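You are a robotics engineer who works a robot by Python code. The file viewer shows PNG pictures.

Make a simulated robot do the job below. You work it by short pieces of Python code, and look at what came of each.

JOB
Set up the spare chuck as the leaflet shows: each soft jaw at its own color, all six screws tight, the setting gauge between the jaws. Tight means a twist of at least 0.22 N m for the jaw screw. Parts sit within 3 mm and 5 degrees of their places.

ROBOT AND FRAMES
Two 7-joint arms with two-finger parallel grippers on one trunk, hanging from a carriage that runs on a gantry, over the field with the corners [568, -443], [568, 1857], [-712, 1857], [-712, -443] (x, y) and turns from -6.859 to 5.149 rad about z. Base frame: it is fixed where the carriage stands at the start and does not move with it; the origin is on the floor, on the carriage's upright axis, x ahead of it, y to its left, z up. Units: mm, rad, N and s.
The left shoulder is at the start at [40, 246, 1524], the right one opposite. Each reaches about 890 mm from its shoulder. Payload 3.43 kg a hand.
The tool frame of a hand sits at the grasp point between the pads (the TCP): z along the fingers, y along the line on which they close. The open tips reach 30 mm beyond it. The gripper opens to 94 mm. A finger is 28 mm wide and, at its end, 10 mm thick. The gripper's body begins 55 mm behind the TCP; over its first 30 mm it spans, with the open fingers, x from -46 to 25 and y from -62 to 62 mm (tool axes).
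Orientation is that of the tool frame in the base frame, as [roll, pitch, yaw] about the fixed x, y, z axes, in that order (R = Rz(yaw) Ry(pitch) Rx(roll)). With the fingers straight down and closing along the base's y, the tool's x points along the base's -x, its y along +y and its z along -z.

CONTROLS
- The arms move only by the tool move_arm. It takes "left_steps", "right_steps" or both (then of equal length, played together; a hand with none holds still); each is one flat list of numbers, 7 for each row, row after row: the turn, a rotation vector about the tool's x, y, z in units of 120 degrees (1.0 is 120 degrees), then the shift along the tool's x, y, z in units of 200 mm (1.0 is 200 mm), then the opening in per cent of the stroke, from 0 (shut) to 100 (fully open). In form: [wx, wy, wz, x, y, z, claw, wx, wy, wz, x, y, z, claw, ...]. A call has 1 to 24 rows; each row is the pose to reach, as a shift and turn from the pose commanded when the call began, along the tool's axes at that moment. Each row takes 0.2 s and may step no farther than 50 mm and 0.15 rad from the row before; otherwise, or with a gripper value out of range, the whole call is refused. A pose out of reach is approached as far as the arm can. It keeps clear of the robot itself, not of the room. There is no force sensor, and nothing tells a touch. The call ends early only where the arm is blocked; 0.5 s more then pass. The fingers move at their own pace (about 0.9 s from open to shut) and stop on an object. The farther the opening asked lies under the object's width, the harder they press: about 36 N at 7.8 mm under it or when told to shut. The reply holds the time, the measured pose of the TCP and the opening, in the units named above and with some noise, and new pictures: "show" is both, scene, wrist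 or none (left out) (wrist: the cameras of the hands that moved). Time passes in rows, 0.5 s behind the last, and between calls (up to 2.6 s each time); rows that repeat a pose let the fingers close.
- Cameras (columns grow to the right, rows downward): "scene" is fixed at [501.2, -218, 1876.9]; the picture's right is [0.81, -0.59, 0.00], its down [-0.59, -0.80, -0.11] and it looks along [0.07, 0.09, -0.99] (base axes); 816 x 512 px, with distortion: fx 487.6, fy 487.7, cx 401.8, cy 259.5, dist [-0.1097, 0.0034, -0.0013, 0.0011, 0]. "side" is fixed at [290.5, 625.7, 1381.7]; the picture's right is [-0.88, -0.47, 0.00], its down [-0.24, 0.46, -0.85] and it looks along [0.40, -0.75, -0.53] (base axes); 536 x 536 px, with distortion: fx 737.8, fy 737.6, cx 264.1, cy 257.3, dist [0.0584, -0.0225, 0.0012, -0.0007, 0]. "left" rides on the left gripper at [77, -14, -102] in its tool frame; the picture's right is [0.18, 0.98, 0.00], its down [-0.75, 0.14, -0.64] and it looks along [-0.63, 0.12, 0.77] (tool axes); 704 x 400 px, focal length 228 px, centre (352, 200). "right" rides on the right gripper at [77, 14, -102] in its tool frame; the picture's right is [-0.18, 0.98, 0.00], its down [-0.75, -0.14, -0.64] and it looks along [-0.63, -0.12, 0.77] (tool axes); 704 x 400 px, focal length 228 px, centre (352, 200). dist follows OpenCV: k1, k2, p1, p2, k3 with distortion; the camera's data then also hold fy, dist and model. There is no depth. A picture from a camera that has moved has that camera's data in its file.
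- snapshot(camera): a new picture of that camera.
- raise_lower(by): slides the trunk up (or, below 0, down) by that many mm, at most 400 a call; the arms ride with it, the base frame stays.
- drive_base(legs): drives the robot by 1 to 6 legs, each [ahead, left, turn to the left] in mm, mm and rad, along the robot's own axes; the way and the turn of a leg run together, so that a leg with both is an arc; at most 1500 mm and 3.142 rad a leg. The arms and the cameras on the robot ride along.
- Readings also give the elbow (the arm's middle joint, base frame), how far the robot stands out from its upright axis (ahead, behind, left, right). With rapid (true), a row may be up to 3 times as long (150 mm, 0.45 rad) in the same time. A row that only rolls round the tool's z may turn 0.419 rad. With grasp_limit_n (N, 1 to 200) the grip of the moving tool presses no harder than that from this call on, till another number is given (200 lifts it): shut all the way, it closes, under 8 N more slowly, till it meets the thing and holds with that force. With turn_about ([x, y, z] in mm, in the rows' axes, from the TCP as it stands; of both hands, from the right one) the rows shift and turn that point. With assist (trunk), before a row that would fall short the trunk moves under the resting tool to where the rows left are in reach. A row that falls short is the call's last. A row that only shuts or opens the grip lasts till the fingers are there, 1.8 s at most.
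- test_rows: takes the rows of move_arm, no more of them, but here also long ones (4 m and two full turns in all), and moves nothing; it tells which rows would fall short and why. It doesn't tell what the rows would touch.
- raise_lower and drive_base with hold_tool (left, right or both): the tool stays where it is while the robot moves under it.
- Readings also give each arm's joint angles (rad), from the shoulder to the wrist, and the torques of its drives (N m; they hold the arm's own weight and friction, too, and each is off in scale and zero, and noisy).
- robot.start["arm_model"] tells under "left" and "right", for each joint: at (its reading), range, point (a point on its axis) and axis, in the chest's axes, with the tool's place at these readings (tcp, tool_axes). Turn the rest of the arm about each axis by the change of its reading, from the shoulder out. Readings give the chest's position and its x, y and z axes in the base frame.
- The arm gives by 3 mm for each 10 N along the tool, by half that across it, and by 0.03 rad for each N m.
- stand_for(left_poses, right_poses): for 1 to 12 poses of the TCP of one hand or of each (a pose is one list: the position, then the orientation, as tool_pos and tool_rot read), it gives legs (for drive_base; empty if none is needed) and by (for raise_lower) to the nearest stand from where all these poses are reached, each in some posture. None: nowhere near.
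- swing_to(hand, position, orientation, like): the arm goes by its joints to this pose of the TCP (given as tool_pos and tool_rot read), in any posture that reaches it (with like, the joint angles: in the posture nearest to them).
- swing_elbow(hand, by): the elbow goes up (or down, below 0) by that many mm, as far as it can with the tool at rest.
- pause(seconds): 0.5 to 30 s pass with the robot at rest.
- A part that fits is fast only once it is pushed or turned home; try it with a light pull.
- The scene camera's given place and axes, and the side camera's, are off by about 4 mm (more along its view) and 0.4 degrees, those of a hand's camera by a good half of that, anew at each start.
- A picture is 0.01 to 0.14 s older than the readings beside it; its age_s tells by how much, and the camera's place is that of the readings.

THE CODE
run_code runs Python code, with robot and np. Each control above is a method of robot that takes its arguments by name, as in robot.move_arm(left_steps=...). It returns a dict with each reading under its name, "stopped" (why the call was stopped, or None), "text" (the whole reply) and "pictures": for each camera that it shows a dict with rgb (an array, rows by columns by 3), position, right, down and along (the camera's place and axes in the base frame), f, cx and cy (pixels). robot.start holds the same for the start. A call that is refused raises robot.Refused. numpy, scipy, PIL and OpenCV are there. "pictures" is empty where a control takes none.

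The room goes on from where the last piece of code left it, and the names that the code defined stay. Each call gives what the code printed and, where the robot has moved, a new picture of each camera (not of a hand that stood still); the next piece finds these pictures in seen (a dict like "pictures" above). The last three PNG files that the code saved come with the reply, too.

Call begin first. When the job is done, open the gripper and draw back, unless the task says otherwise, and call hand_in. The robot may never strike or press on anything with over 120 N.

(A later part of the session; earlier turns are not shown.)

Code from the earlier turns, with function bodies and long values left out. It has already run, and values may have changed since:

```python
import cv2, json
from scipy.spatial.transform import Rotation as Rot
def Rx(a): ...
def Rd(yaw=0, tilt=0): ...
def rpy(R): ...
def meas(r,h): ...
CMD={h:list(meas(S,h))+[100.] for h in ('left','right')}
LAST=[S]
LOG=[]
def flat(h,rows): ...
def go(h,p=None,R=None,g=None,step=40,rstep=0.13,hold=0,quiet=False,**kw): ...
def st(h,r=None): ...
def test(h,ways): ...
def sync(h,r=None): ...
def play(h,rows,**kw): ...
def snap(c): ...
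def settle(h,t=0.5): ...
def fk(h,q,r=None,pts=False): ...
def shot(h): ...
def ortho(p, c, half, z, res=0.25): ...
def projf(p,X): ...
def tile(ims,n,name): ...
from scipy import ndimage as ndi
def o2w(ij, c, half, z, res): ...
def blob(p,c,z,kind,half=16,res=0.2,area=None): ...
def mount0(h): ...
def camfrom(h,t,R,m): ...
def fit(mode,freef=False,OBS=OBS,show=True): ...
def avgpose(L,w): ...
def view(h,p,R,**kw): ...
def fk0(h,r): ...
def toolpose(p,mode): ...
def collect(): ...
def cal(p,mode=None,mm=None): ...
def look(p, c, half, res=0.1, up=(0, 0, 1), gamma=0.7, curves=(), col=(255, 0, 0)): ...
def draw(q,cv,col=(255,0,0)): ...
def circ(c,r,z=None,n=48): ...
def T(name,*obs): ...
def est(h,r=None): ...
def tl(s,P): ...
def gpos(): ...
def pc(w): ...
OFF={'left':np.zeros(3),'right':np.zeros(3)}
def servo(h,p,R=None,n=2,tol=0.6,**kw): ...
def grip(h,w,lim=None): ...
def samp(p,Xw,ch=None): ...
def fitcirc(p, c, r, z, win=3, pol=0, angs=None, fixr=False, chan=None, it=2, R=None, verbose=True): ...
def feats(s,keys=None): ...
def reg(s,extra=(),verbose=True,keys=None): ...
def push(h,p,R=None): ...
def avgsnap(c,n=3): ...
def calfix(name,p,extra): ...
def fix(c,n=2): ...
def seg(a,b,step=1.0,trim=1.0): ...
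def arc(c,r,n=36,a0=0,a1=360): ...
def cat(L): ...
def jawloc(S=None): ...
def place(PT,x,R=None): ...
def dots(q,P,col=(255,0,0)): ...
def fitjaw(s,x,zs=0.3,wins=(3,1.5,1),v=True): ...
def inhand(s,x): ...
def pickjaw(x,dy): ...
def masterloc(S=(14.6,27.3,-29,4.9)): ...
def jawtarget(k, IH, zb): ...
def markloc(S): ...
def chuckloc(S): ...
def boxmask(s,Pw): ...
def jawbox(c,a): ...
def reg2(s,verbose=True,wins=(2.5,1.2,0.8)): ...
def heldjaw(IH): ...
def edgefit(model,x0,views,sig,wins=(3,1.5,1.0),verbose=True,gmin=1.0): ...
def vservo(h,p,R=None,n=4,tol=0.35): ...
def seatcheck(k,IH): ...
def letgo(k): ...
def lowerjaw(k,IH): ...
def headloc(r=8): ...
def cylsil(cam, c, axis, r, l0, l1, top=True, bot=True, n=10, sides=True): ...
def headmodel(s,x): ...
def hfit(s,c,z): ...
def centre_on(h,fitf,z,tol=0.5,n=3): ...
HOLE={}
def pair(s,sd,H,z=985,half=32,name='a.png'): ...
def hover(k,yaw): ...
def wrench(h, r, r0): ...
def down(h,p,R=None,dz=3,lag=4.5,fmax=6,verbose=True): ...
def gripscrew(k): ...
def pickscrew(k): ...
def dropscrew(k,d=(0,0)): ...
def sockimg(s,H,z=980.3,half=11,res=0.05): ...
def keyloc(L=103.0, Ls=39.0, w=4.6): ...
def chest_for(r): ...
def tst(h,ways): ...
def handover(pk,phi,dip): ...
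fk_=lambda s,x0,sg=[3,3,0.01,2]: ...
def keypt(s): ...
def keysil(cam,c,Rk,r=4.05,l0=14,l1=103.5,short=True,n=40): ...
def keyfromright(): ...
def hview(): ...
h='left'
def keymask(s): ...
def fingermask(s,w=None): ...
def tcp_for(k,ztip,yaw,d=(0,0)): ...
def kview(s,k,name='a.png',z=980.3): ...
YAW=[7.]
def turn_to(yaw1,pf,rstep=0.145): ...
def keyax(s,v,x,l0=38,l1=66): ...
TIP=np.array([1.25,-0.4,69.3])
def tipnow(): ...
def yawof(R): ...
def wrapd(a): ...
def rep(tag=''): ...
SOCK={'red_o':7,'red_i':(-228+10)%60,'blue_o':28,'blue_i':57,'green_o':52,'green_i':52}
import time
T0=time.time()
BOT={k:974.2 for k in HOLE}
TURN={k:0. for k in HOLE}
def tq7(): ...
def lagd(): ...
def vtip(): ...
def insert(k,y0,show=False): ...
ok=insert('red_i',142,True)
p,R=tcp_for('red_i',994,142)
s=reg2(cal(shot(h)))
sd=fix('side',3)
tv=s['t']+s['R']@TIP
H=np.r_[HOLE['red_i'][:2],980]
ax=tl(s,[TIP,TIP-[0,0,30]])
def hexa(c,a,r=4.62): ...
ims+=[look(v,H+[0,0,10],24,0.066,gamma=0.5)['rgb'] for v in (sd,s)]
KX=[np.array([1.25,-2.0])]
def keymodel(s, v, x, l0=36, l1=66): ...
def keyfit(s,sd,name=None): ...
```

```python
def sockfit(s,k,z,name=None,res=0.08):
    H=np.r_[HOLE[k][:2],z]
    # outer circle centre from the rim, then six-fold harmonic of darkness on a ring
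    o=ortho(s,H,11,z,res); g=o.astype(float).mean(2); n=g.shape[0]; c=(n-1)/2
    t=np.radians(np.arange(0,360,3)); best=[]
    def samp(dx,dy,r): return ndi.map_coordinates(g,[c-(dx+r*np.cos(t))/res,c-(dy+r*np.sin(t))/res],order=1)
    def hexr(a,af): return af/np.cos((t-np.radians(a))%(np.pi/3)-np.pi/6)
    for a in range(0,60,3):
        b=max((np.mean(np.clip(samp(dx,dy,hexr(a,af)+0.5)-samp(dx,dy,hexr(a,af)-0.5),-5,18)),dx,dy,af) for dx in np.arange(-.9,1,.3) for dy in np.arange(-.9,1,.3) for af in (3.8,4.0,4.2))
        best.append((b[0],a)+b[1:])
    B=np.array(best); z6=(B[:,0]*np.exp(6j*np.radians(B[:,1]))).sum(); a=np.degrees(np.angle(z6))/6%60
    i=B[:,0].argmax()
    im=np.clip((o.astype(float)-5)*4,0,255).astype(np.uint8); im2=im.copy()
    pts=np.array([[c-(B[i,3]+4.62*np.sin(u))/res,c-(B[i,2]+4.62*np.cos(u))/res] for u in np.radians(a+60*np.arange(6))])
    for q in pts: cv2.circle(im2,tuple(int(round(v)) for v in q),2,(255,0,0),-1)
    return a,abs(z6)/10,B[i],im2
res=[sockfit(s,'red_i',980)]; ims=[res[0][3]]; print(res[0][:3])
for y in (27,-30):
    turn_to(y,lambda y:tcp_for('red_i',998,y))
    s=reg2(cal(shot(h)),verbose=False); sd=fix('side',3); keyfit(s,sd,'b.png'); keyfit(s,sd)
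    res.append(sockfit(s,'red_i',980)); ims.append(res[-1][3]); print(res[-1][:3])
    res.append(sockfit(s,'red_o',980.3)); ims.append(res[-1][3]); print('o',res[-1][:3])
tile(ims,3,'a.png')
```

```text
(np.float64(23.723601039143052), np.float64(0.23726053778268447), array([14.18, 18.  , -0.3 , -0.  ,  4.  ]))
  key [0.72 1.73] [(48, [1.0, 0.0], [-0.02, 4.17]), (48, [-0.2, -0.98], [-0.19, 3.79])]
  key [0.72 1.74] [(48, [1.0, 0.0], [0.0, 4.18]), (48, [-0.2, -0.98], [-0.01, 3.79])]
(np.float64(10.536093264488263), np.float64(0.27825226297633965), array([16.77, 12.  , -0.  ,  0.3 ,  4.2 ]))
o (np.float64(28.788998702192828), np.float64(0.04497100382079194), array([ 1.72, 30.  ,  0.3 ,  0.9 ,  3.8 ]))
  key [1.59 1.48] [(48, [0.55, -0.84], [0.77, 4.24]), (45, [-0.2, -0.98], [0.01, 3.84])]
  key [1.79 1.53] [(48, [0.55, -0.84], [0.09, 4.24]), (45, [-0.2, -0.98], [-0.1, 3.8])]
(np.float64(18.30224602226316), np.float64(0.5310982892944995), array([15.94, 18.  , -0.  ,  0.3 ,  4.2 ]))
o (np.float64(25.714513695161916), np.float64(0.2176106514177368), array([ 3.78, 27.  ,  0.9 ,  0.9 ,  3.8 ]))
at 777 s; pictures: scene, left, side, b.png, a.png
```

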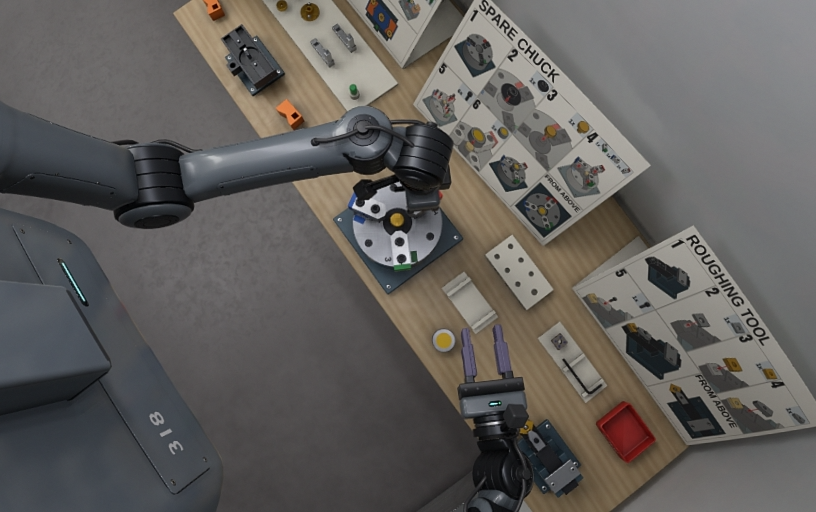

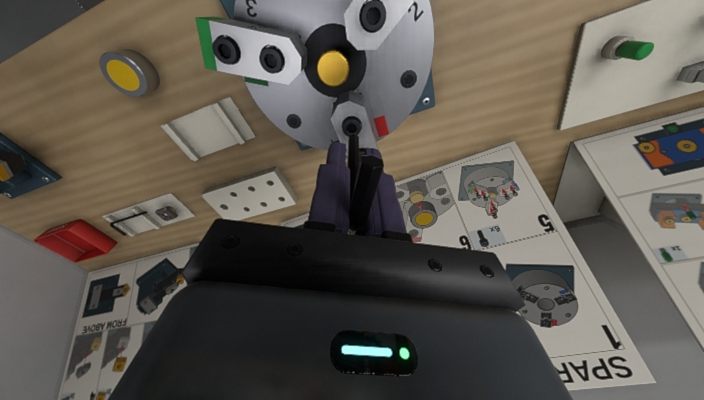

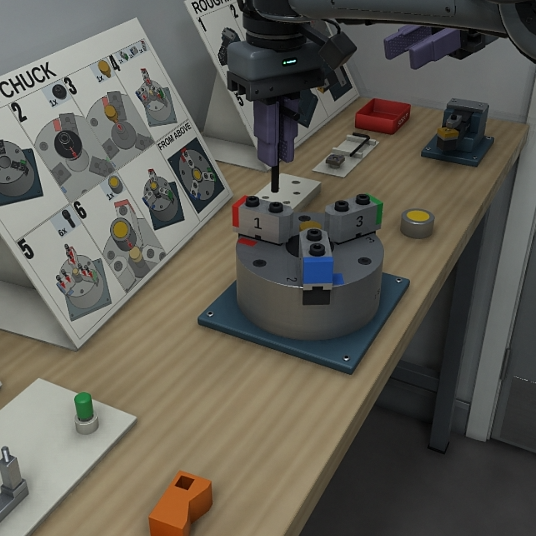

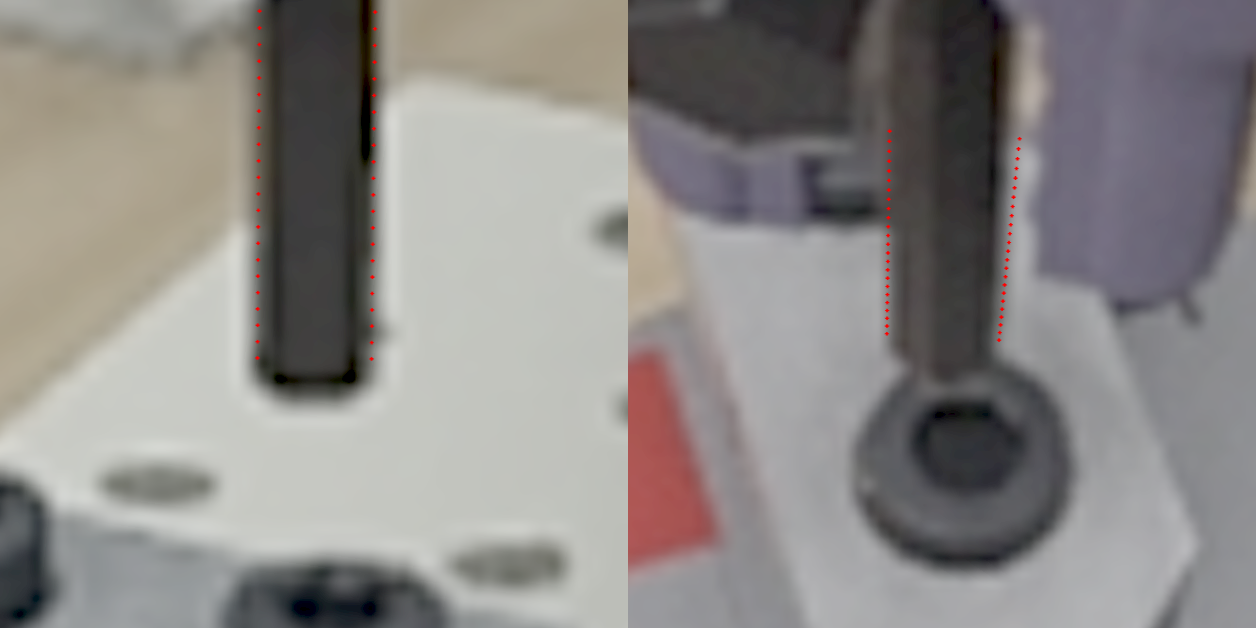

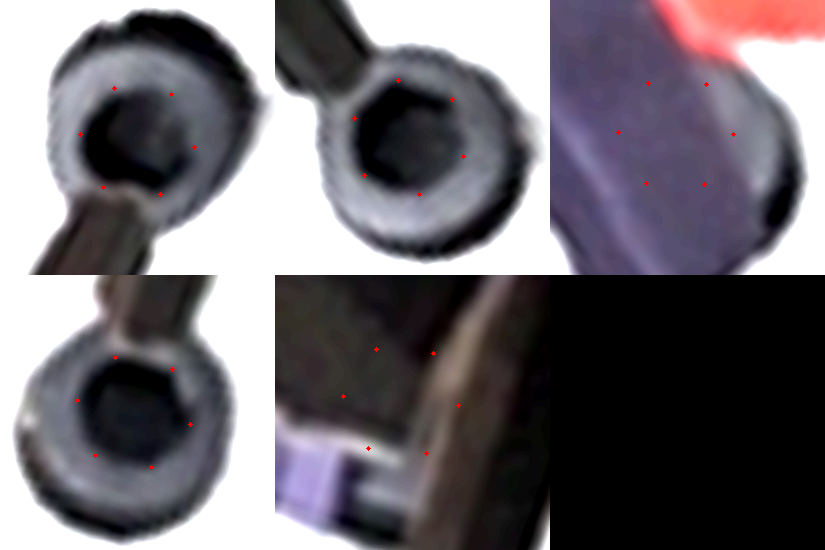

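```python
KX[0]=np.array([1.0,1.6]); TIP=np.r_[KX[0],69.3]; SOCK['red_i']=17
def insert(k,y0,show=False,measure=True):
    global TIP
    hd=BOT[k]+6.1
    if measure:
        turn_to(y0,lambda y:tcp_for(k,max(hd+16,992),y))
        s=reg2(cal(shot(h)),verbose=False); sd=fix('side',2); x0=KX[0][0]; keyfit(s,sd); KX[0][0]=0.7*x0+0.3*KX[0][0]; TIP=np.r_[KX[0],69.3]
    p,R=tcp_for(k,hd+3,y0); go(h,p+OFF[h],R,quiet=True); YAW[0]=y0
    es=[]
    for i in range(4):
        s=reg2(cal(shot(h)),verbose=False); e=s['t']+s['R']@TIP-np.r_[HOLE[k][:2],hd+3]; print('  vis',edgefit.inl,e)
        if np.hypot(*e[:2])<0.6 or i==3: break
        assert np.abs(e).max()<4
        OFF[h]=OFF[h]-e*[0.6,0.6,0.3]; go(h,p+OFF[h],R,quiet=True)
    r0=LAST[0]; zb=tipnow()[2]-(s['t']+s['R']@TIP)[2]; zb=0.5*zb+0.25
    if show: kview(s,k,z=hd)
    def at(z,y=y0,d=(0,0)):
        p,R=tcp_for(k,z,y,d); r=go(h,p+OFF[h],R,quiet=True); YAW[0]=y; return tipnow()[2]-zb,wrench(h,r,r0)
    zz,F=at(hd-2.6); print('  in',zz-hd,F[:3])
    tries=[(-7,(0,0)),(7,(0,0)),(0,(.9,0)),(0,(0,.9)),(0,(-.9,0)),(0,(0,-.9)),(-14,(0,0)),(-22,(0,0)),(-30,(0,0)),(-38,(0,0)),(-46,(0,0))]
    y=y0; d=(0,0); i=0
    while zz>hd-1.7:
        if i==len(tries): print('  NOT IN'); at(hd+5,y); return False
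        y=y0+tries[i][0]; d=tries[i][1]; i+=1
        zz,F=at(hd-2.6,y,d); print('  wiggle',y,d,zz-hd,F[:3])
    zz,F=at(hd-4.6,y); print('  in',zz-hd,F[:3])
    if zz>hd-2.8: print('  STUCK'); return False
    zz,F=at(hd-6.6,y); print('  in',zz-hd,F[:3])
    return zz<hd-4.6
ok=insert('red_i',137,True); print(ok)
if ok:
    z0=BOT['red_i']-0.8; PITCH=1.5; y0=YAW[0]
    for y in np.arange(y0-30,-224,-30):
        turn_to(y,lambda y:tcp_for('red_i',z0+(y-y0)/360*PITCH,y)); rep()
        if abs(tq7())>0.2 or lagd()>1.0: break
    tv,s=vtip(); print('vis tip',tv); kview(s,'red_i','b.png')
```

```text
key [0.94 1.55] [(48, [-0.34, 0.94], [-0.02, 4.21]), (46, [-0.2, -0.98], [0.07, 3.76])]
  vis 203 [-0.79 -0.8  -0.56]
  vis 203 [-0.13  0.13 -0.71]
  in -0.4593432175207681 [-0.91 -0.29  8.04]
  wiggle 130 (0, 0) -0.3414434604286498 [ 0.4  -0.56  4.48]
  wiggle 144 (0, 0) -0.601022725166672 [-0.38  0.06  6.43]
  wiggle 137 (0.9, 0) -1.2356992795142787 [ 0.94 -0.95  3.22]
  wiggle 137 (0, 0.9) -0.7511599853570488 [ 0.86 -1.99  5.32]
  wiggle 137 (-0.9, 0) -0.7208742782687523 [ 0.31 -0.92  5.19]
  wiggle 137 (0, -0.9) -0.9718728678448088 [-1.76  0.05  5.99]
  wiggle 123 (0, 0) -1.095990192817112 [ 0.73 -1.14  4.63]
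  wiggle 115 (0, 0) -1.3002878582320818 [ 0.23 -1.28  4.8 ]
  wiggle 107 (0, 0) -1.0498401777107347 [-0.19 -0.47  4.78]
  wiggle 99 (0, 0) -0.6630430603078139 [-0.52 -3.5   4.01]
  wiggle 91 (0, 0) -1.6016490417194973 [ 0.87 -2.5   3.76]
  NOT IN
False
at 793 s; pictures: scene, left, side, a.png
```

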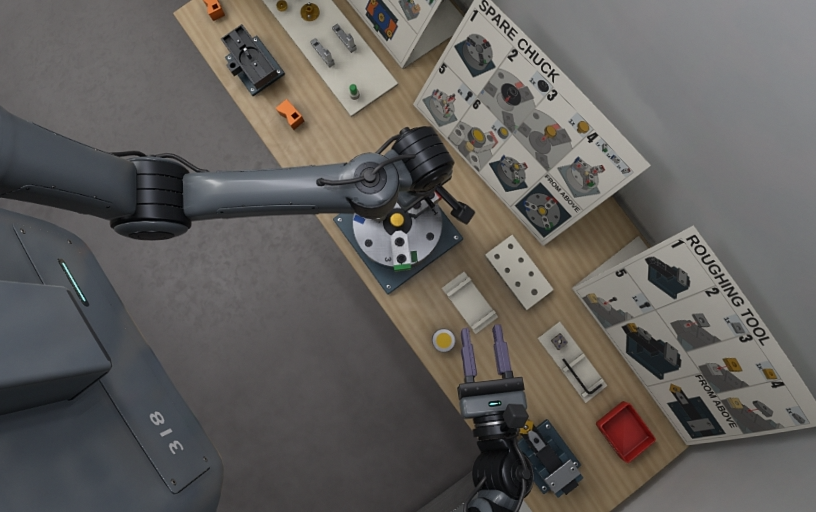

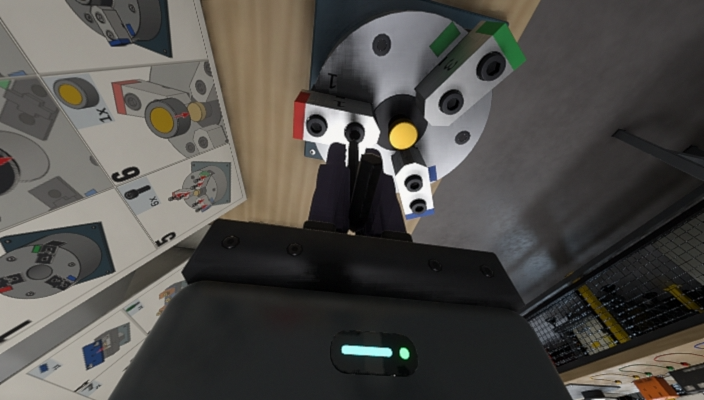

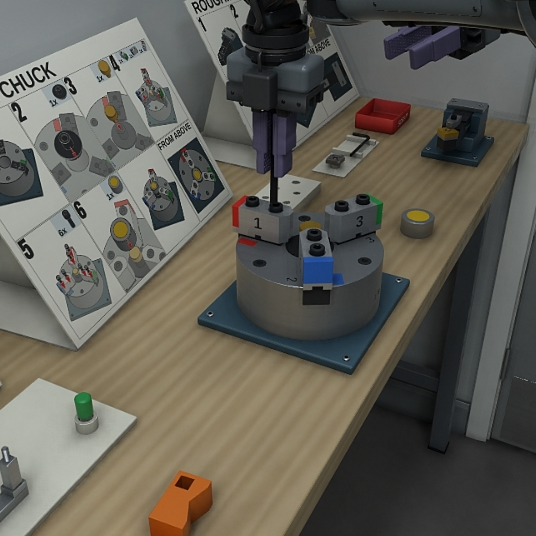

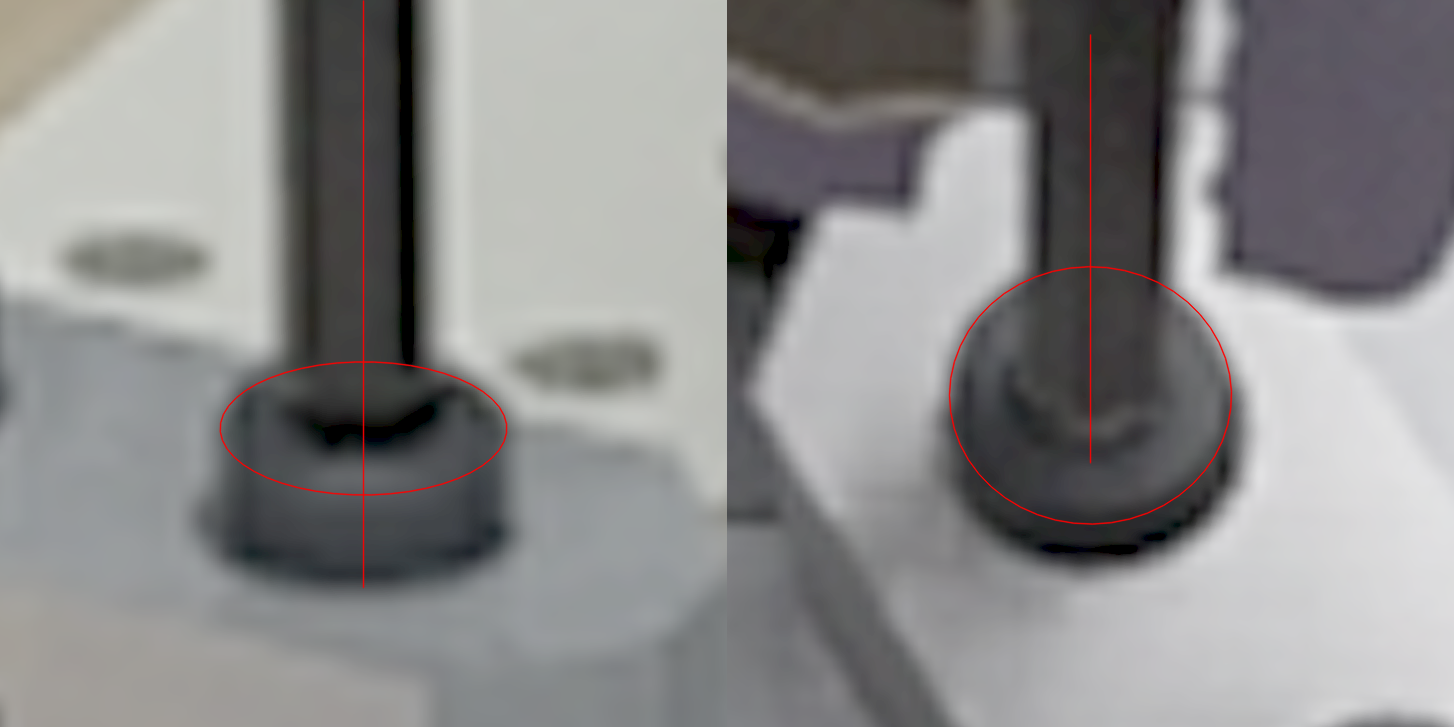

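```python
VS=[]
for y in (91,55,20,-15,-50,-85,-120,-155):
    turn_to(y,lambda y:tcp_for('red_i',1002,y)) if y!=91 else go(h,tcp_for('red_i',1002,91)[0]+OFF[h],quiet=True)
    s=reg2(cal(shot(h)),verbose=False); VS.append(s)
    if y in (91,20,-155): keyfit(s,fix('side',2))
O=[ortho(s,HOLE['red_i'],11,979.8,0.08).astype(float) for s in VS]
ims=[np.clip((o-5)*4,0,255).astype(np.uint8) for o in O]
ims.append(np.clip((np.mean(O,0)-5)*4,0,255).astype(np.uint8))
tile(ims,3,'a.png')
print([np.round(sockfit(s,'red_i',979.8)[:2],2) for s in VS])
```

```text
key [-2.19  1.58] [(48, [0.44, 0.9], [-2.13, 4.28]), (36, [-0.2, -0.98], [-0.11, 3.52])]
  key [-4.27  2.52] [(48, [0.99, -0.12], [-2.31, 4.28]), (46, [-0.19, -0.98], [-0.53, 3.66])]
  key [-4.78  2.62] [(48, [-1.0, 0.02], [0.55, 4.2]), (45, [-0.2, -0.98], [0.01, 3.63])]
[array([45.54,  0.25]), array([14.52,  0.37]), array([15.37,  0.15]), array([14.97,  0.35]), array([22.15,  0.25]), array([9.19, 0.09]), array([37.4 ,  0.28]), array([15.14,  0.27])]
at 807 s; pictures: scene, left, side, a.png
```

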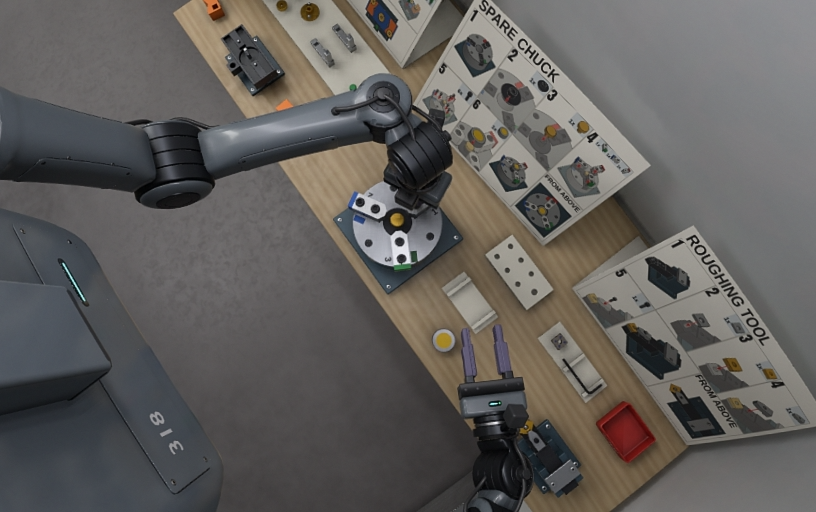

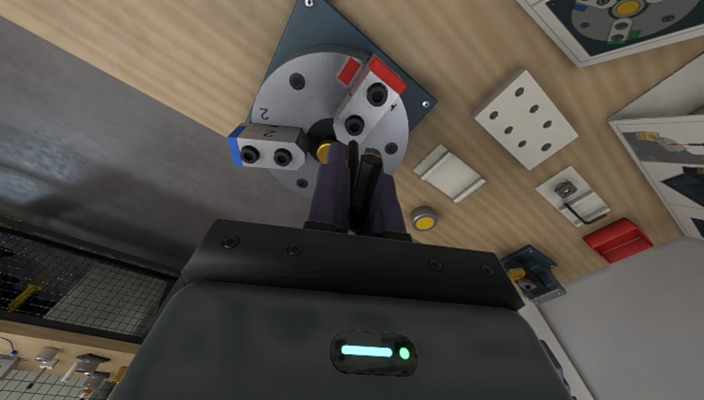

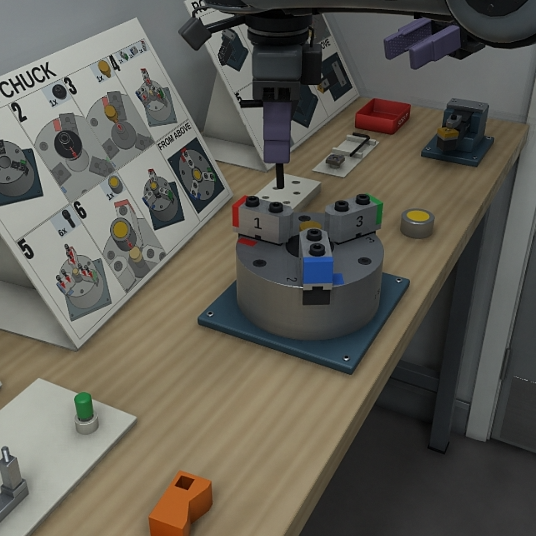

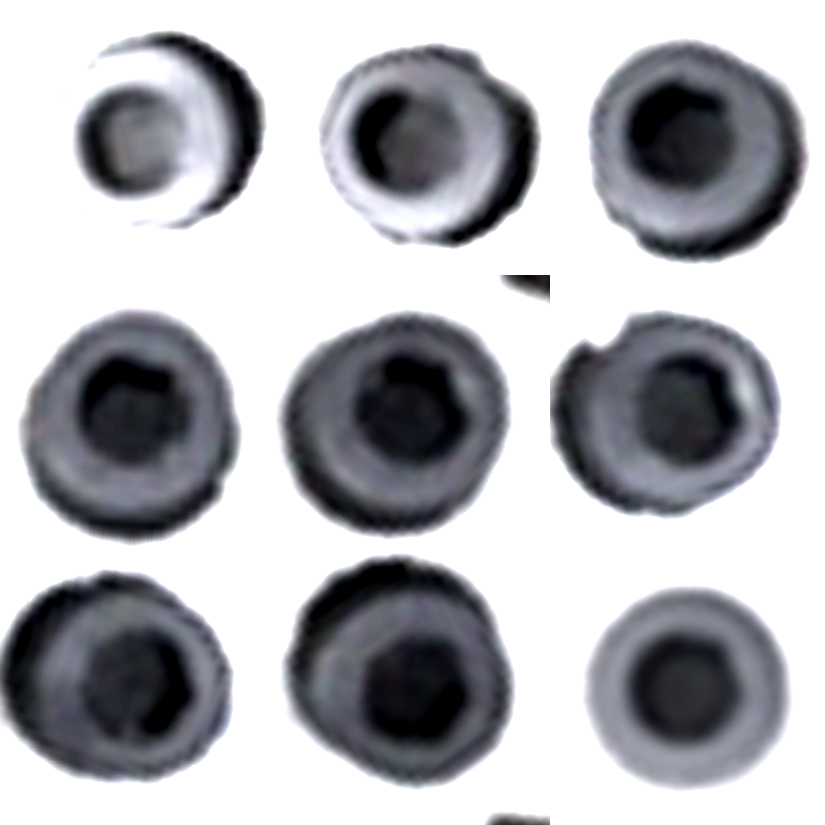

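```python
last=None
for i,(hh,p,R,r) in enumerate(LOG):
    if r['t']>600:
        w=(round(r['left_gripper_width']),round(r['right_gripper_width']))
        if w!=last: print(i,hh,r['t'],r['left_gripper_width'],r['right_gripper_width'],np.round(r['left_tool_pos']),np.round(r['right_tool_pos']))
        last=w
turn_to(-240,lambda y:tcp_for('red_i',1010,y))
s=reg2(cal(shot(h)),verbose=False); sd=fix('side',6)
c=tl(s,[0,0,10]); 
q=look(sd,c,(35,70),0.12,gamma=0.5); q2=look(sd,c,(35,70),0.12,gamma=0.5)
for z in (-55,-34,-20,0,8,30): draw(q2,tl(s,[[14,-15,z],[14,15,z]]),(0,255,0))
for y in (-5.65,5.65): draw(q2,tl(s,[[14,y,-55],[14,y,30]]),(255,0,0))
tile([q['rgb'],q2['rgb']],2,'a.png')
```

```text
592 right 600.8 50.0 93.3 [ 662.  206. 1158.] [ 553.   36. 1031.]
608 right 627.8 50.0 78.2 [ 680.  169. 1141.] [ 607. -262.  959.]
609 right 628.7 50.0 63.5 [ 681.  171. 1141.] [ 606. -261.  913.]
610 right 629.5 50.0 51.4 [ 681.  171. 1140.] [ 605. -260.  915.]
611 right 631.2 50.0 27.7 [ 681.  171. 1141.] [ 606. -260.  913.]
612 right 632.1 50.0 30.9 [ 681.  171. 1141.] [ 606. -258.  908.]
613 right 633.0 50.0 27.7 [ 681.  171. 1141.] [ 606. -259.  904.]
615 right 634.7 50.0 30.4 [ 681.  171. 1141.] [ 605. -258.  896.]
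616 right 635.5 50.0 27.4 [ 681.  171. 1141.] [ 606. -258.  892.]
618 right 637.4 50.0 27.6 [ 681.  171. 1141.] [ 606. -260.  888.]
619 right 639.3 50.0 7.6 [ 681.  171. 1141.] [ 605. -260.  888.]
629 left 656.4 30.0 7.6 [ 692.   93. 1170.] [ 667.    7. 1058.]
643 left 667.5 11.7 7.6 [ 683.   23. 1110.] [ 667.    6. 1060.]
650 right 675.2 11.7 23.8 [ 681.   23. 1111.] [ 668.    6. 1059.]
652 right 677.4 11.7 7.8 [ 681.   22. 1135.] [ 668.    6. 1059.]
653 left 679.6 26.4 7.8 [ 681.   22. 1135.] [ 668.    6. 1059.]
658 left 684.3 11.3 7.8 [ 682.   24. 1112.] [ 668.    6. 1059.]
659 right 686.0 11.3 39.8 [ 682.   23. 1112.] [ 668.    6. 1059.]
at 810 s; pictures: scene, left, side, a.png
```

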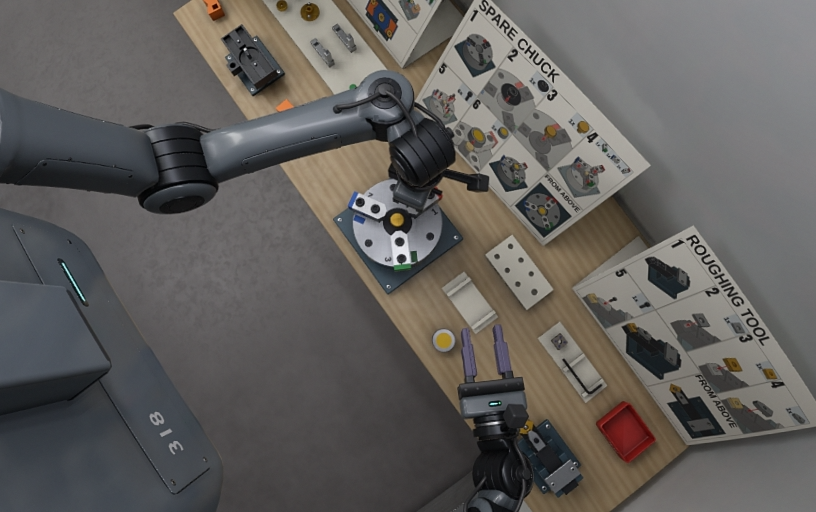

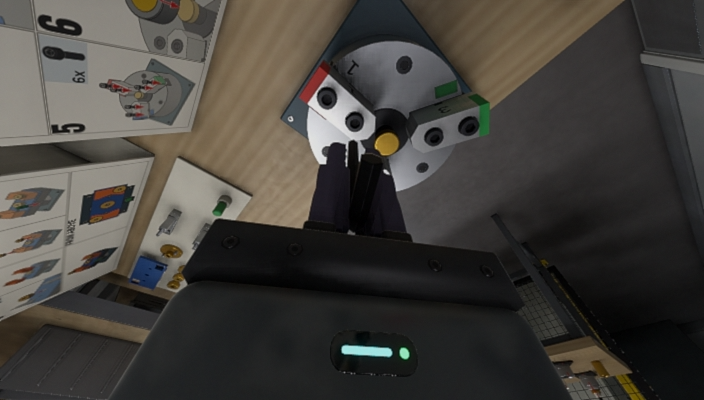

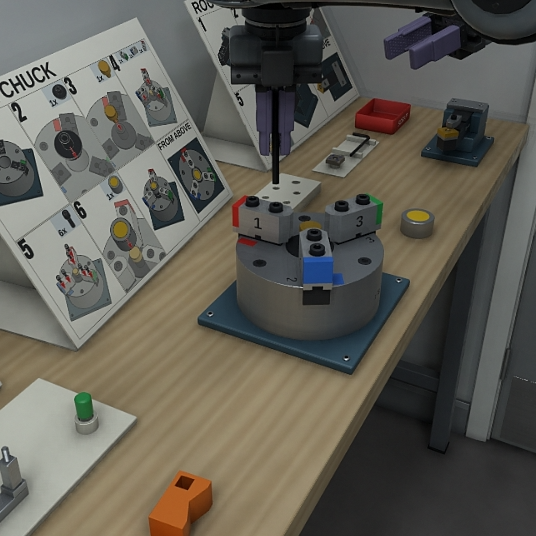

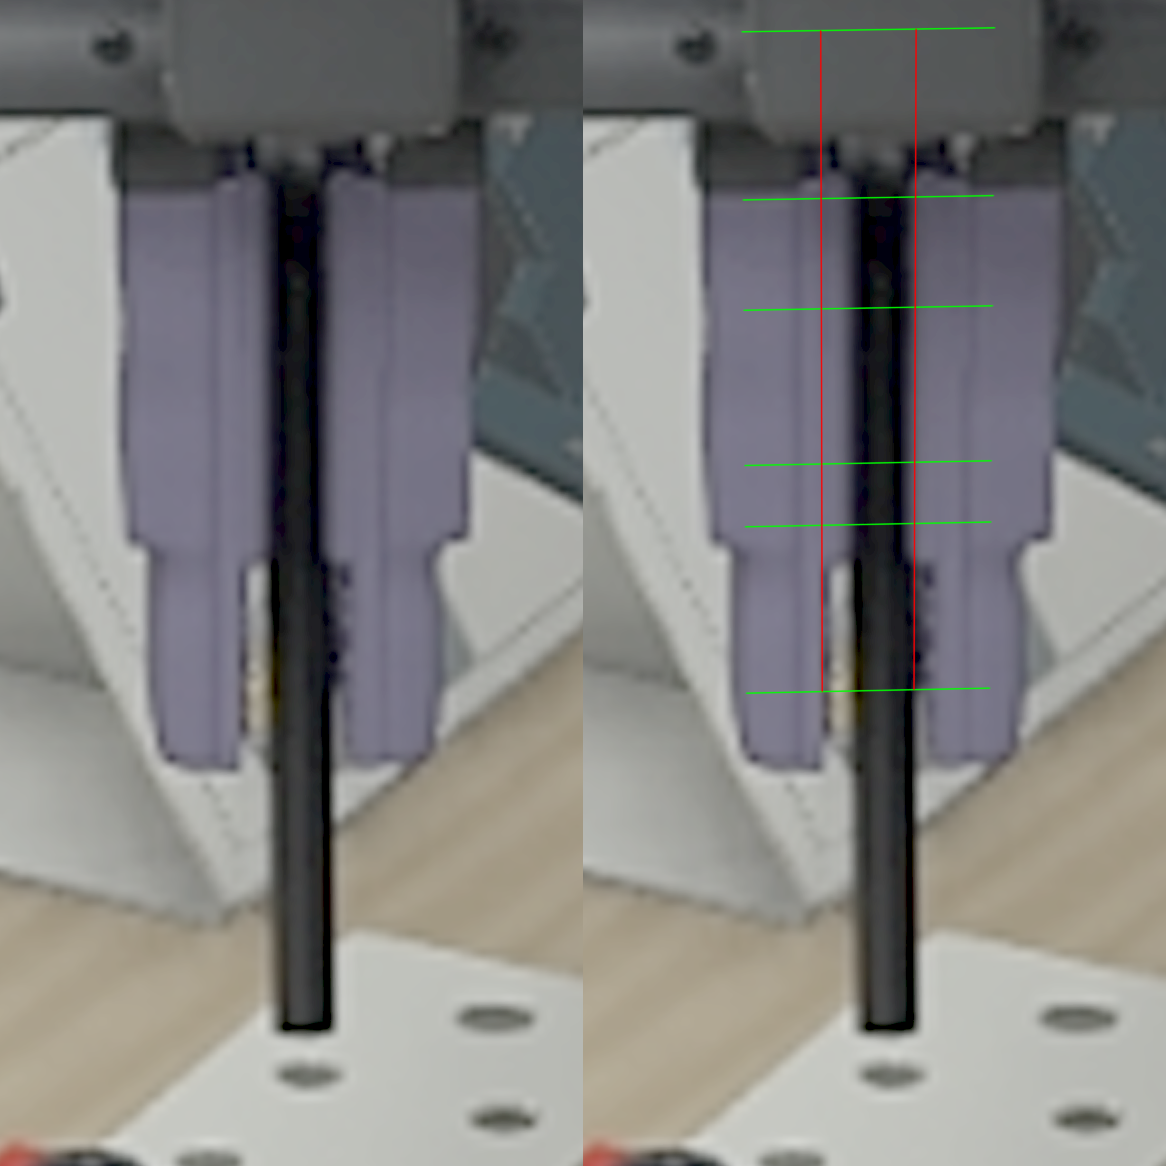

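```python
def kmod(s,v,x,l0=34,l1=66.5):
    a=np.array([np.radians(x[2]),np.radians(x[3]),1]); c=tl(s,[x[0],x[1],69.3]); a=s['R']@a/np.linalg.norm(a)
    return cylsil(v['position'],c,a,x[4],l0-69.3,l1-69.3,top=False,bot=False,n=30)
def kmeas(s,v,x0,l0=36):
    c=tl(s,[x0[0],x0[1],69.3]); u=np.cross(s['R'][:,2],c-v['position']); u=s['R'].T@(u/np.linalg.norm(u)); u=u[:2]
    best=None
    for d0 in (0,-1.5,1.5,-3,3):
        x=edgefit(lambda x:kmod(s,v,np.r_[x0[:2]+u*x[0],x0[2:4]+u*x[1],x[2]],l0),[d0,d0*0.65,4.0],[v],[3,3,0.25],wins=(1.5,1.0,0.8),verbose=False)
        if best is None or edgefit.inl>best[0]+2: best=(edgefit.inl,x)
    n,x=best
    return n,u,u@x0[:2]+x[0],u@x0[2:4]+x[1],x[2]
K4=np.array([-4.8,2.6,-3.5,1.5]); M=[]; ims=[]
for y in (-240,-200,-153,-110,-63):
    if y!=YAW[0]: turn_to(y,lambda y:tcp_for('red_i',1008,y))
    s=reg2(cal(shot(h)),verbose=False); sd=fix('side',3); s2={k:v for k,v in s.items() if k!='mask'}
    a=kmeas(s,sd,K4); b=kmeas(s,s2,K4,40); M+=[a]; print(y,'side',a,'\n    left',b)
    ims.append(dots(look(sd,tl(s,[0,0,55]),(14,26),0.1,gamma=0.5),kmod(s,sd,np.r_[K4,4.1])[0])['rgb'])
U=np.array([a[1] for a in M]); 
print(np.linalg.lstsq(np.c_[U,np.ones(len(U))],np.array([a[2:4] for a in M]),rcond=None)[0], np.linalg.lstsq(U,np.array([a[2:4] for a in M]),rcond=None)[0])
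tile(ims,5,'a.png')
```

```text
-240 side (60, array([-0.06,  1.  ]), np.float64(1.8313551902362037), np.float64(0.9540849243633787), np.float64(3.7874144367534424)) 
    left (57, array([-0.2 , -0.98]), np.float64(-0.8907294526621153), np.float64(0.5001026114100646), np.float64(3.636810957146721))
-200 side (60, array([-0.69,  0.73]), np.float64(4.046815405284331), np.float64(3.1639113019230076), np.float64(4.1708557349260005)) 
    left (57, array([-0.2 , -0.98]), np.float64(-1.2448663721590445), np.float64(-0.2224989242574349), np.float64(3.7149640622867293))
-153 side (59, array([-1.  , -0.01]), np.float64(4.473707690944709), np.float64(2.7478153755552386), np.float64(4.201647206026402)) 
    left (60, array([-0.2 , -0.98]), np.float64(-1.1547989815502542), np.float64(-0.156984458276623), np.float64(3.7086481312879287))
-110 side (59, array([-0.73, -0.68]), np.float64(2.246373756945504), np.float64(1.2714915474707245), np.float64(4.016794287947341)) 
    left (60, array([-0.2 , -0.98]), np.float64(-0.9384155608733028), np.float64(-0.06766942863109449), np.float64(3.821582762682342))
-63 side (60, array([-0., -1.]), np.float64(-1.0603201501320563), np.float64(-0.458103800831015), np.float64(3.7292627021895317)) 
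    left (60, array([-0.2 , -0.98]), np.float64(-0.9615487326529781), np.float64(0.24654984333981367), np.float64(3.804225283630932))
[[-4.15 -2.65]
 [ 1.35  0.89]
 [ 0.24  0.22]] [[-4.45 -2.92]
 [ 1.35  0.89]]
at 819 s; pictures: scene, left, side, a.png
```

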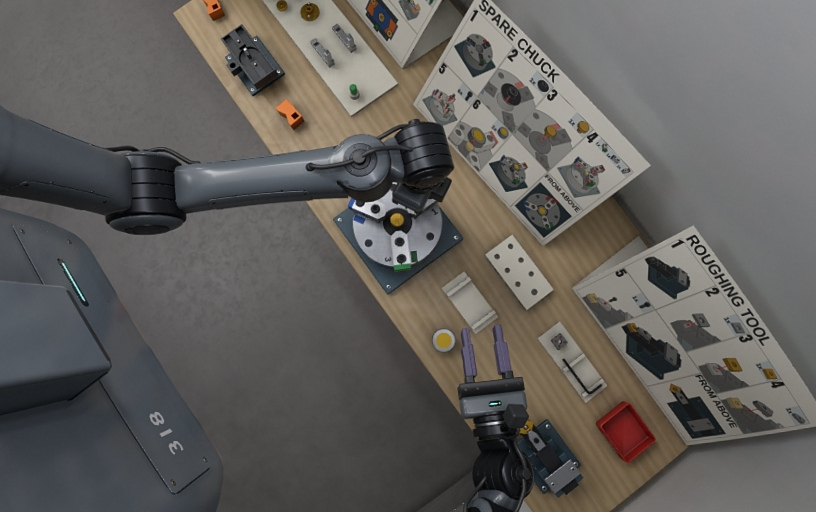

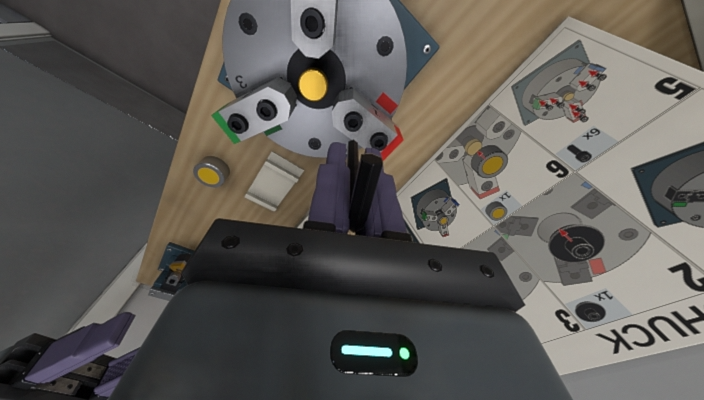

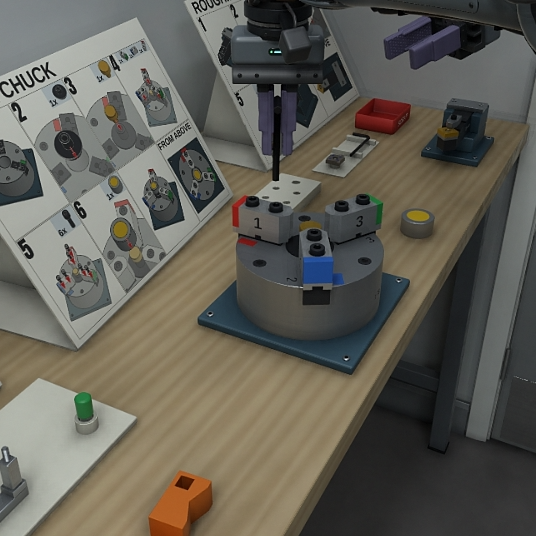

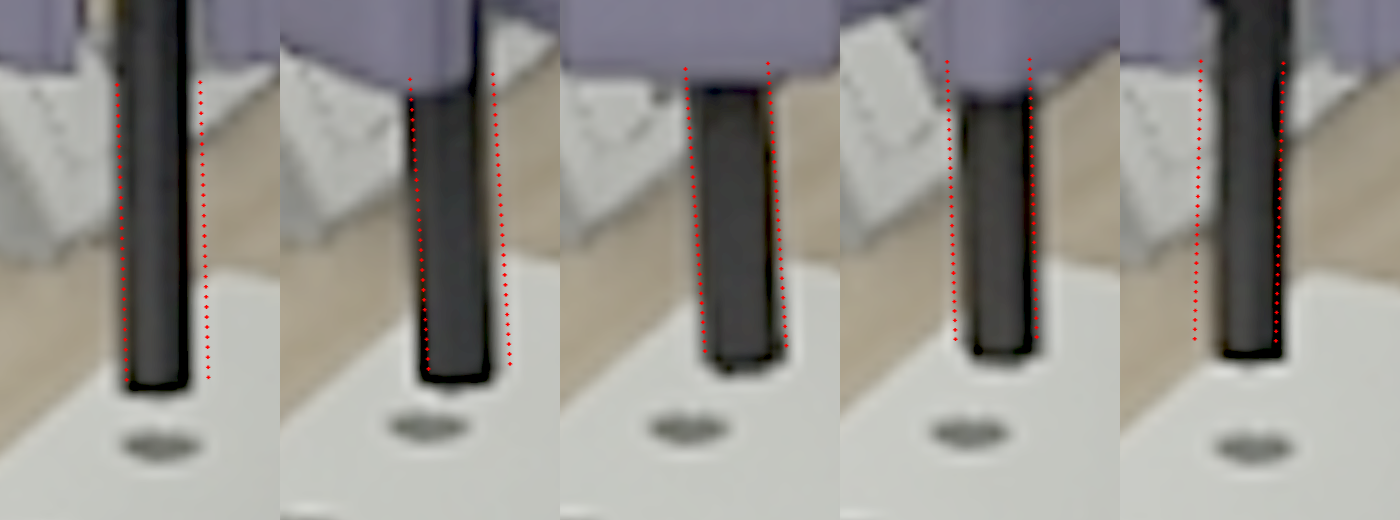

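```python
KX[0]=np.array([-4.2,1.4]); TIP=np.r_[KX[0],69.3]
def Ral():
    a=np.array([TIP[0]-0.1,TIP[1],90.]); a/=np.linalg.norm(a); v=np.cross(a,[0,0,1.]); n=np.linalg.norm(v)
    return Rot.from_rotvec(v/max(n,1e-9)*np.arcsin(n)).as_matrix()
def tcp_for(k,ztip,yaw,d=(0,0)):
    R=Rd(yaw)@Ral(); return np.r_[HOLE[k][:2]+d,ztip]-R@TIP,R
p,R=tcp_for('red_i',1000,-63); go(h,p+OFF[h],R,quiet=True)
print(tst(h,[tcp_for('red_i',1000,y) for y in np.arange(-63,190,28)])[:300])
turn_to(165,lambda y:tcp_for('red_i',1000,y))
def probe(z,d=(0,0),y=165):
    p,R=tcp_for('red_i',z,y,d); r=go(h,p+OFF[h],R,quiet=True); q0=np.array(r[h+'_joint angles'])
    tv,s=vtip(); q=np.array(LAST[0][h+'_joint angles'])
    print(z,d,'vis',tv-np.r_[HOLE['red_i'][:2]+d,z],'q',np.array2string(q,precision=3),np.array2string((q-q0)*1000,precision=0))
for z in (992,992,992,991.5,991,990.5,990,989.5,989,988,987,986,985): probe(z)
for d in ((.3,0),(.6,0),(.9,0),(.9,.3),(.9,.6),(.9,.9),(0,0)): probe(985,d)
```

```text
every row is in reach
992 (0, 0) vis [-0.11  0.05  0.01] q [ 0.12  -0.155 -0.576  1.367  1.004 -1.461  2.473] [0. 0. 0. 2. 0. 0. 0.]
992 (0, 0) vis [0.04 0.12 0.13] q [ 0.12  -0.155 -0.576  1.367  1.004 -1.461  2.473] [0. 0. 0. 0. 0. 0. 0.]
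992 (0, 0) vis [-0.02  0.08  0.07] q [ 0.12  -0.155 -0.576  1.367  1.004 -1.461  2.473] [0. 0. 0. 0. 0. 0. 0.]
991.5 (0, 0) vis [-0.08 -0.09 -0.43] q [ 0.119 -0.159 -0.572  1.363  1.    -1.456  2.471] [ 0.  0. -1.  0.  0.  0.  0.]
991 (0, 0) vis [-0.01  0.03  0.11] q [ 0.119 -0.159 -0.572  1.363  1.    -1.456  2.471] [0. 0. 0. 0. 0. 0. 0.]
990.5 (0, 0) vis [-0.16 -0.03 -0.51] q [ 0.117 -0.162 -0.567  1.361  0.997 -1.45   2.471] [0. 0. 0. 1. 0. 0. 0.]
990 (0, 0) vis [ 0.45  0.81 -0.17] q [ 0.117 -0.162 -0.565  1.36   0.997 -1.45   2.47 ] [0. 0. 0. 0. 0. 0. 0.]
989.5 (0, 0) vis [ 0.34  0.71 -0.72] q [ 0.117 -0.164 -0.56   1.358  0.993 -1.445  2.47 ] [0. 0. 0. 0. 0. 0. 0.]
989 (0, 0) vis [ 0.38  0.87 -0.26] q [ 0.117 -0.164 -0.56   1.358  0.993 -1.445  2.47 ] [0. 0. 0. 0. 0. 0. 0.]
988 (0, 0) vis [ 0.34  0.82 -0.21] q [ 0.115 -0.168 -0.555  1.354  0.99  -1.44   2.47 ] [0. 0. 0. 0. 2. 0. 0.]
987 (0, 0) vis [ 0.31  0.7  -0.37] q [ 0.113 -0.171 -0.552  1.351  0.986 -1.435  2.47 ] [0. 0. 0. 0. 2. 0. 0.]
986 (0, 0) vis [ 0.25  0.73 -0.47] q [ 0.11  -0.161 -0.555  1.358  0.942 -1.44   2.513] [ 0. -2.  0.  0.  0.  0. -2.]
985 (0, 0) vis [ 0.2   0.61 -0.72] q [ 0.108 -0.162 -0.552  1.354  0.939 -1.435  2.513] [0. 0. 0. 0. 0. 0. 0.]
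985 (0.3, 0) vis [ 0.73  0.   -0.66] q [ 0.11  -0.166 -0.55   1.351  0.937 -1.435  2.513] [ 0.  0.  0.  0.  0.  0. -2.]
985 (0.6, 0) vis [ 0.4   0.05 -0.68] q [ 0.11  -0.166 -0.55   1.351  0.937 -1.435  2.513] [0. 0. 0. 0. 0. 0. 0.]
985 (0.9, 0) vis [0.67 0.9  0.13] q [ 0.112 -0.162 -0.552  1.353  0.939 -1.438  2.513] [0. 0. 0. 0. 0. 0. 0.]
985 (0.9, 0.3) vis [0.64 0.5  0.19] q [ 0.112 -0.162 -0.552  1.353  0.939 -1.438  2.513] [0. 0. 0. 0. 0. 0. 0.]
985 (0.9, 0.6) vis [0.62 0.22 0.17] q [ 0.112 -0.162 -0.552  1.353  0.939 -1.438  2.513] [0. 0. 0. 0. 0. 0. 0.]
985 (0.9, 0.9) vis [-0.19  0.58  0.08] q [ 0.11  -0.161 -0.552  1.356  0.941 -1.438  2.512] [0. 0. 0. 0. 0. 0. 0.]
985 (0, 0) vis [ 0.04  0.65 -0.11] q [ 0.108 -0.161 -0.553  1.356  0.942 -1.438  2.513] [0. 0. 0. 0. 0. 0. 0.]
at 844 s; pictures: scene, left, side
```

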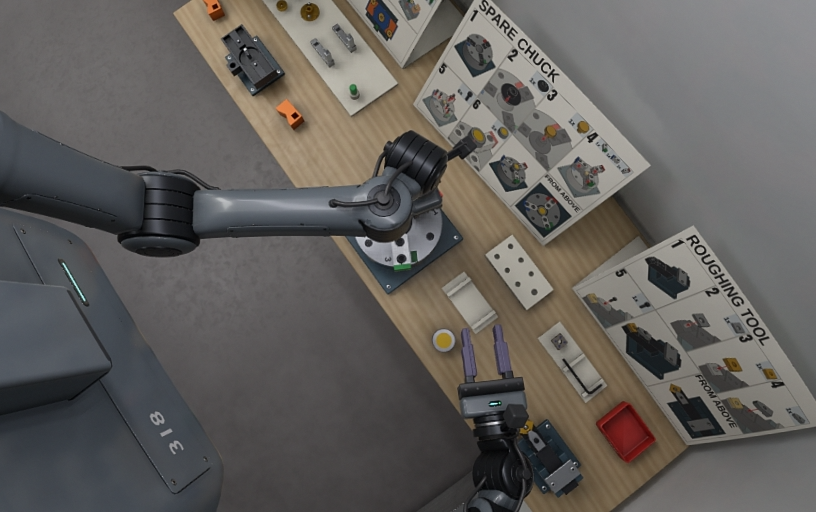

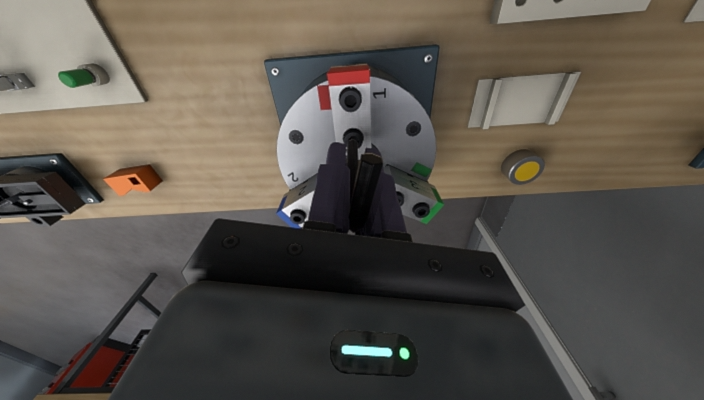

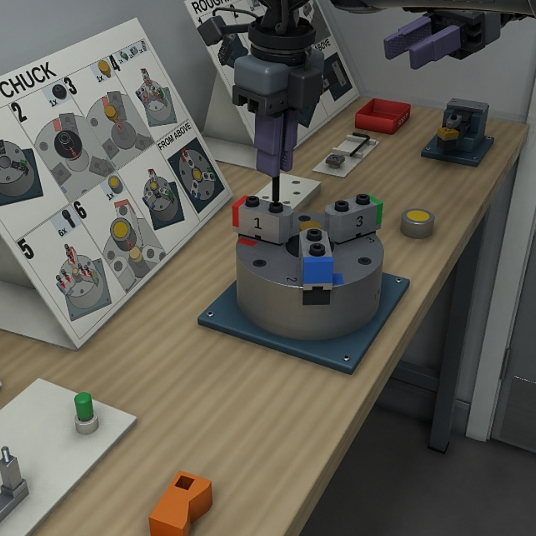

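```python
def lift(by):
    r=robot.raise_lower(by=by); LAST[0]=r
    for hh in ('left','right'): CMD[hh][0]=CMD[hh][0]+[0,0,by]
    if r['stopped']: print('STOPPED',r['text'])
    return r
def show(tag):
    tv,s=vtip(); r=LAST[0]; print(tag,r['t'],'vis',tv-np.r_[HOLE['red_i'][:2],0],'cmd',CMD[h][0]-OFF[h]+CMD[h][1]@TIP-np.r_[HOLE['red_i'][:2],0],'q',np.array2string(np.array(r[h+'_joint angles']),precision=3),r['chest position'],r['trunk travel left (down, up)'])
p,R=tcp_for('red_i',996,165); go(h,p+OFF[h],R,quiet=True); show('start')
lift(-4); show('-4'); lift(-2); show('-2'); lift(-3); show('-3')
go(h,quiet=True); show('zero move')
lift(9); show('+9'); go(h,quiet=True); show('zero move')
```

```text
start 845.5 vis [  1.1    1.12 996.22] cmd [  0.   0. 996.] q [ 0.124 -0.134 -0.593  1.386  0.979 -1.485  2.512] [219.6, -110.7, 1619.0] [-773.0, 8.0]
-4 846.7 vis [  1.13   0.91 991.94] cmd [  0.   0. 992.] q [ 0.122 -0.138 -0.59   1.382  0.97  -1.48   2.515] [219.5, -110.7, 1616.2] [-769.0, 12.0]
-2 848.0 vis [  1.15   0.82 990.02] cmd [  0.   0. 990.] q [ 0.12  -0.143 -0.581  1.375  0.965 -1.471  2.515] [219.5, -110.7, 1616.2] [-767.0, 14.0]
-3 849.1 vis [  1.11   0.78 988.43] cmd [  0.   0. 987.] q [ 0.122 -0.138 -0.588  1.381  0.967 -1.478  2.519] [219.4, -110.8, 1613.5] [-764.0, 17.0]
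zero move 849.9 vis [  1.18   0.77 988.42] cmd [  0.   0. 987.] q [ 0.122 -0.138 -0.588  1.381  0.967 -1.478  2.519] [219.4, -110.8, 1613.5] [-764.0, 17.0]
+9 851.3 vis [  1.     1.12 996.6 ] cmd [  0.   0. 996.] q [ 0.126 -0.131 -0.599  1.389  0.977 -1.491  2.519] [219.0, -110.7, 1617.8] [-773.0, 8.0]
zero move 852.0 vis [  0.98   1.09 996.58] cmd [  0.   0. 996.] q [ 0.126 -0.131 -0.599  1.389  0.977 -1.491  2.519] [219.0, -110.7, 1617.8] [-773.0, 8.0]
at 852 s; pictures: scene, left, side
```

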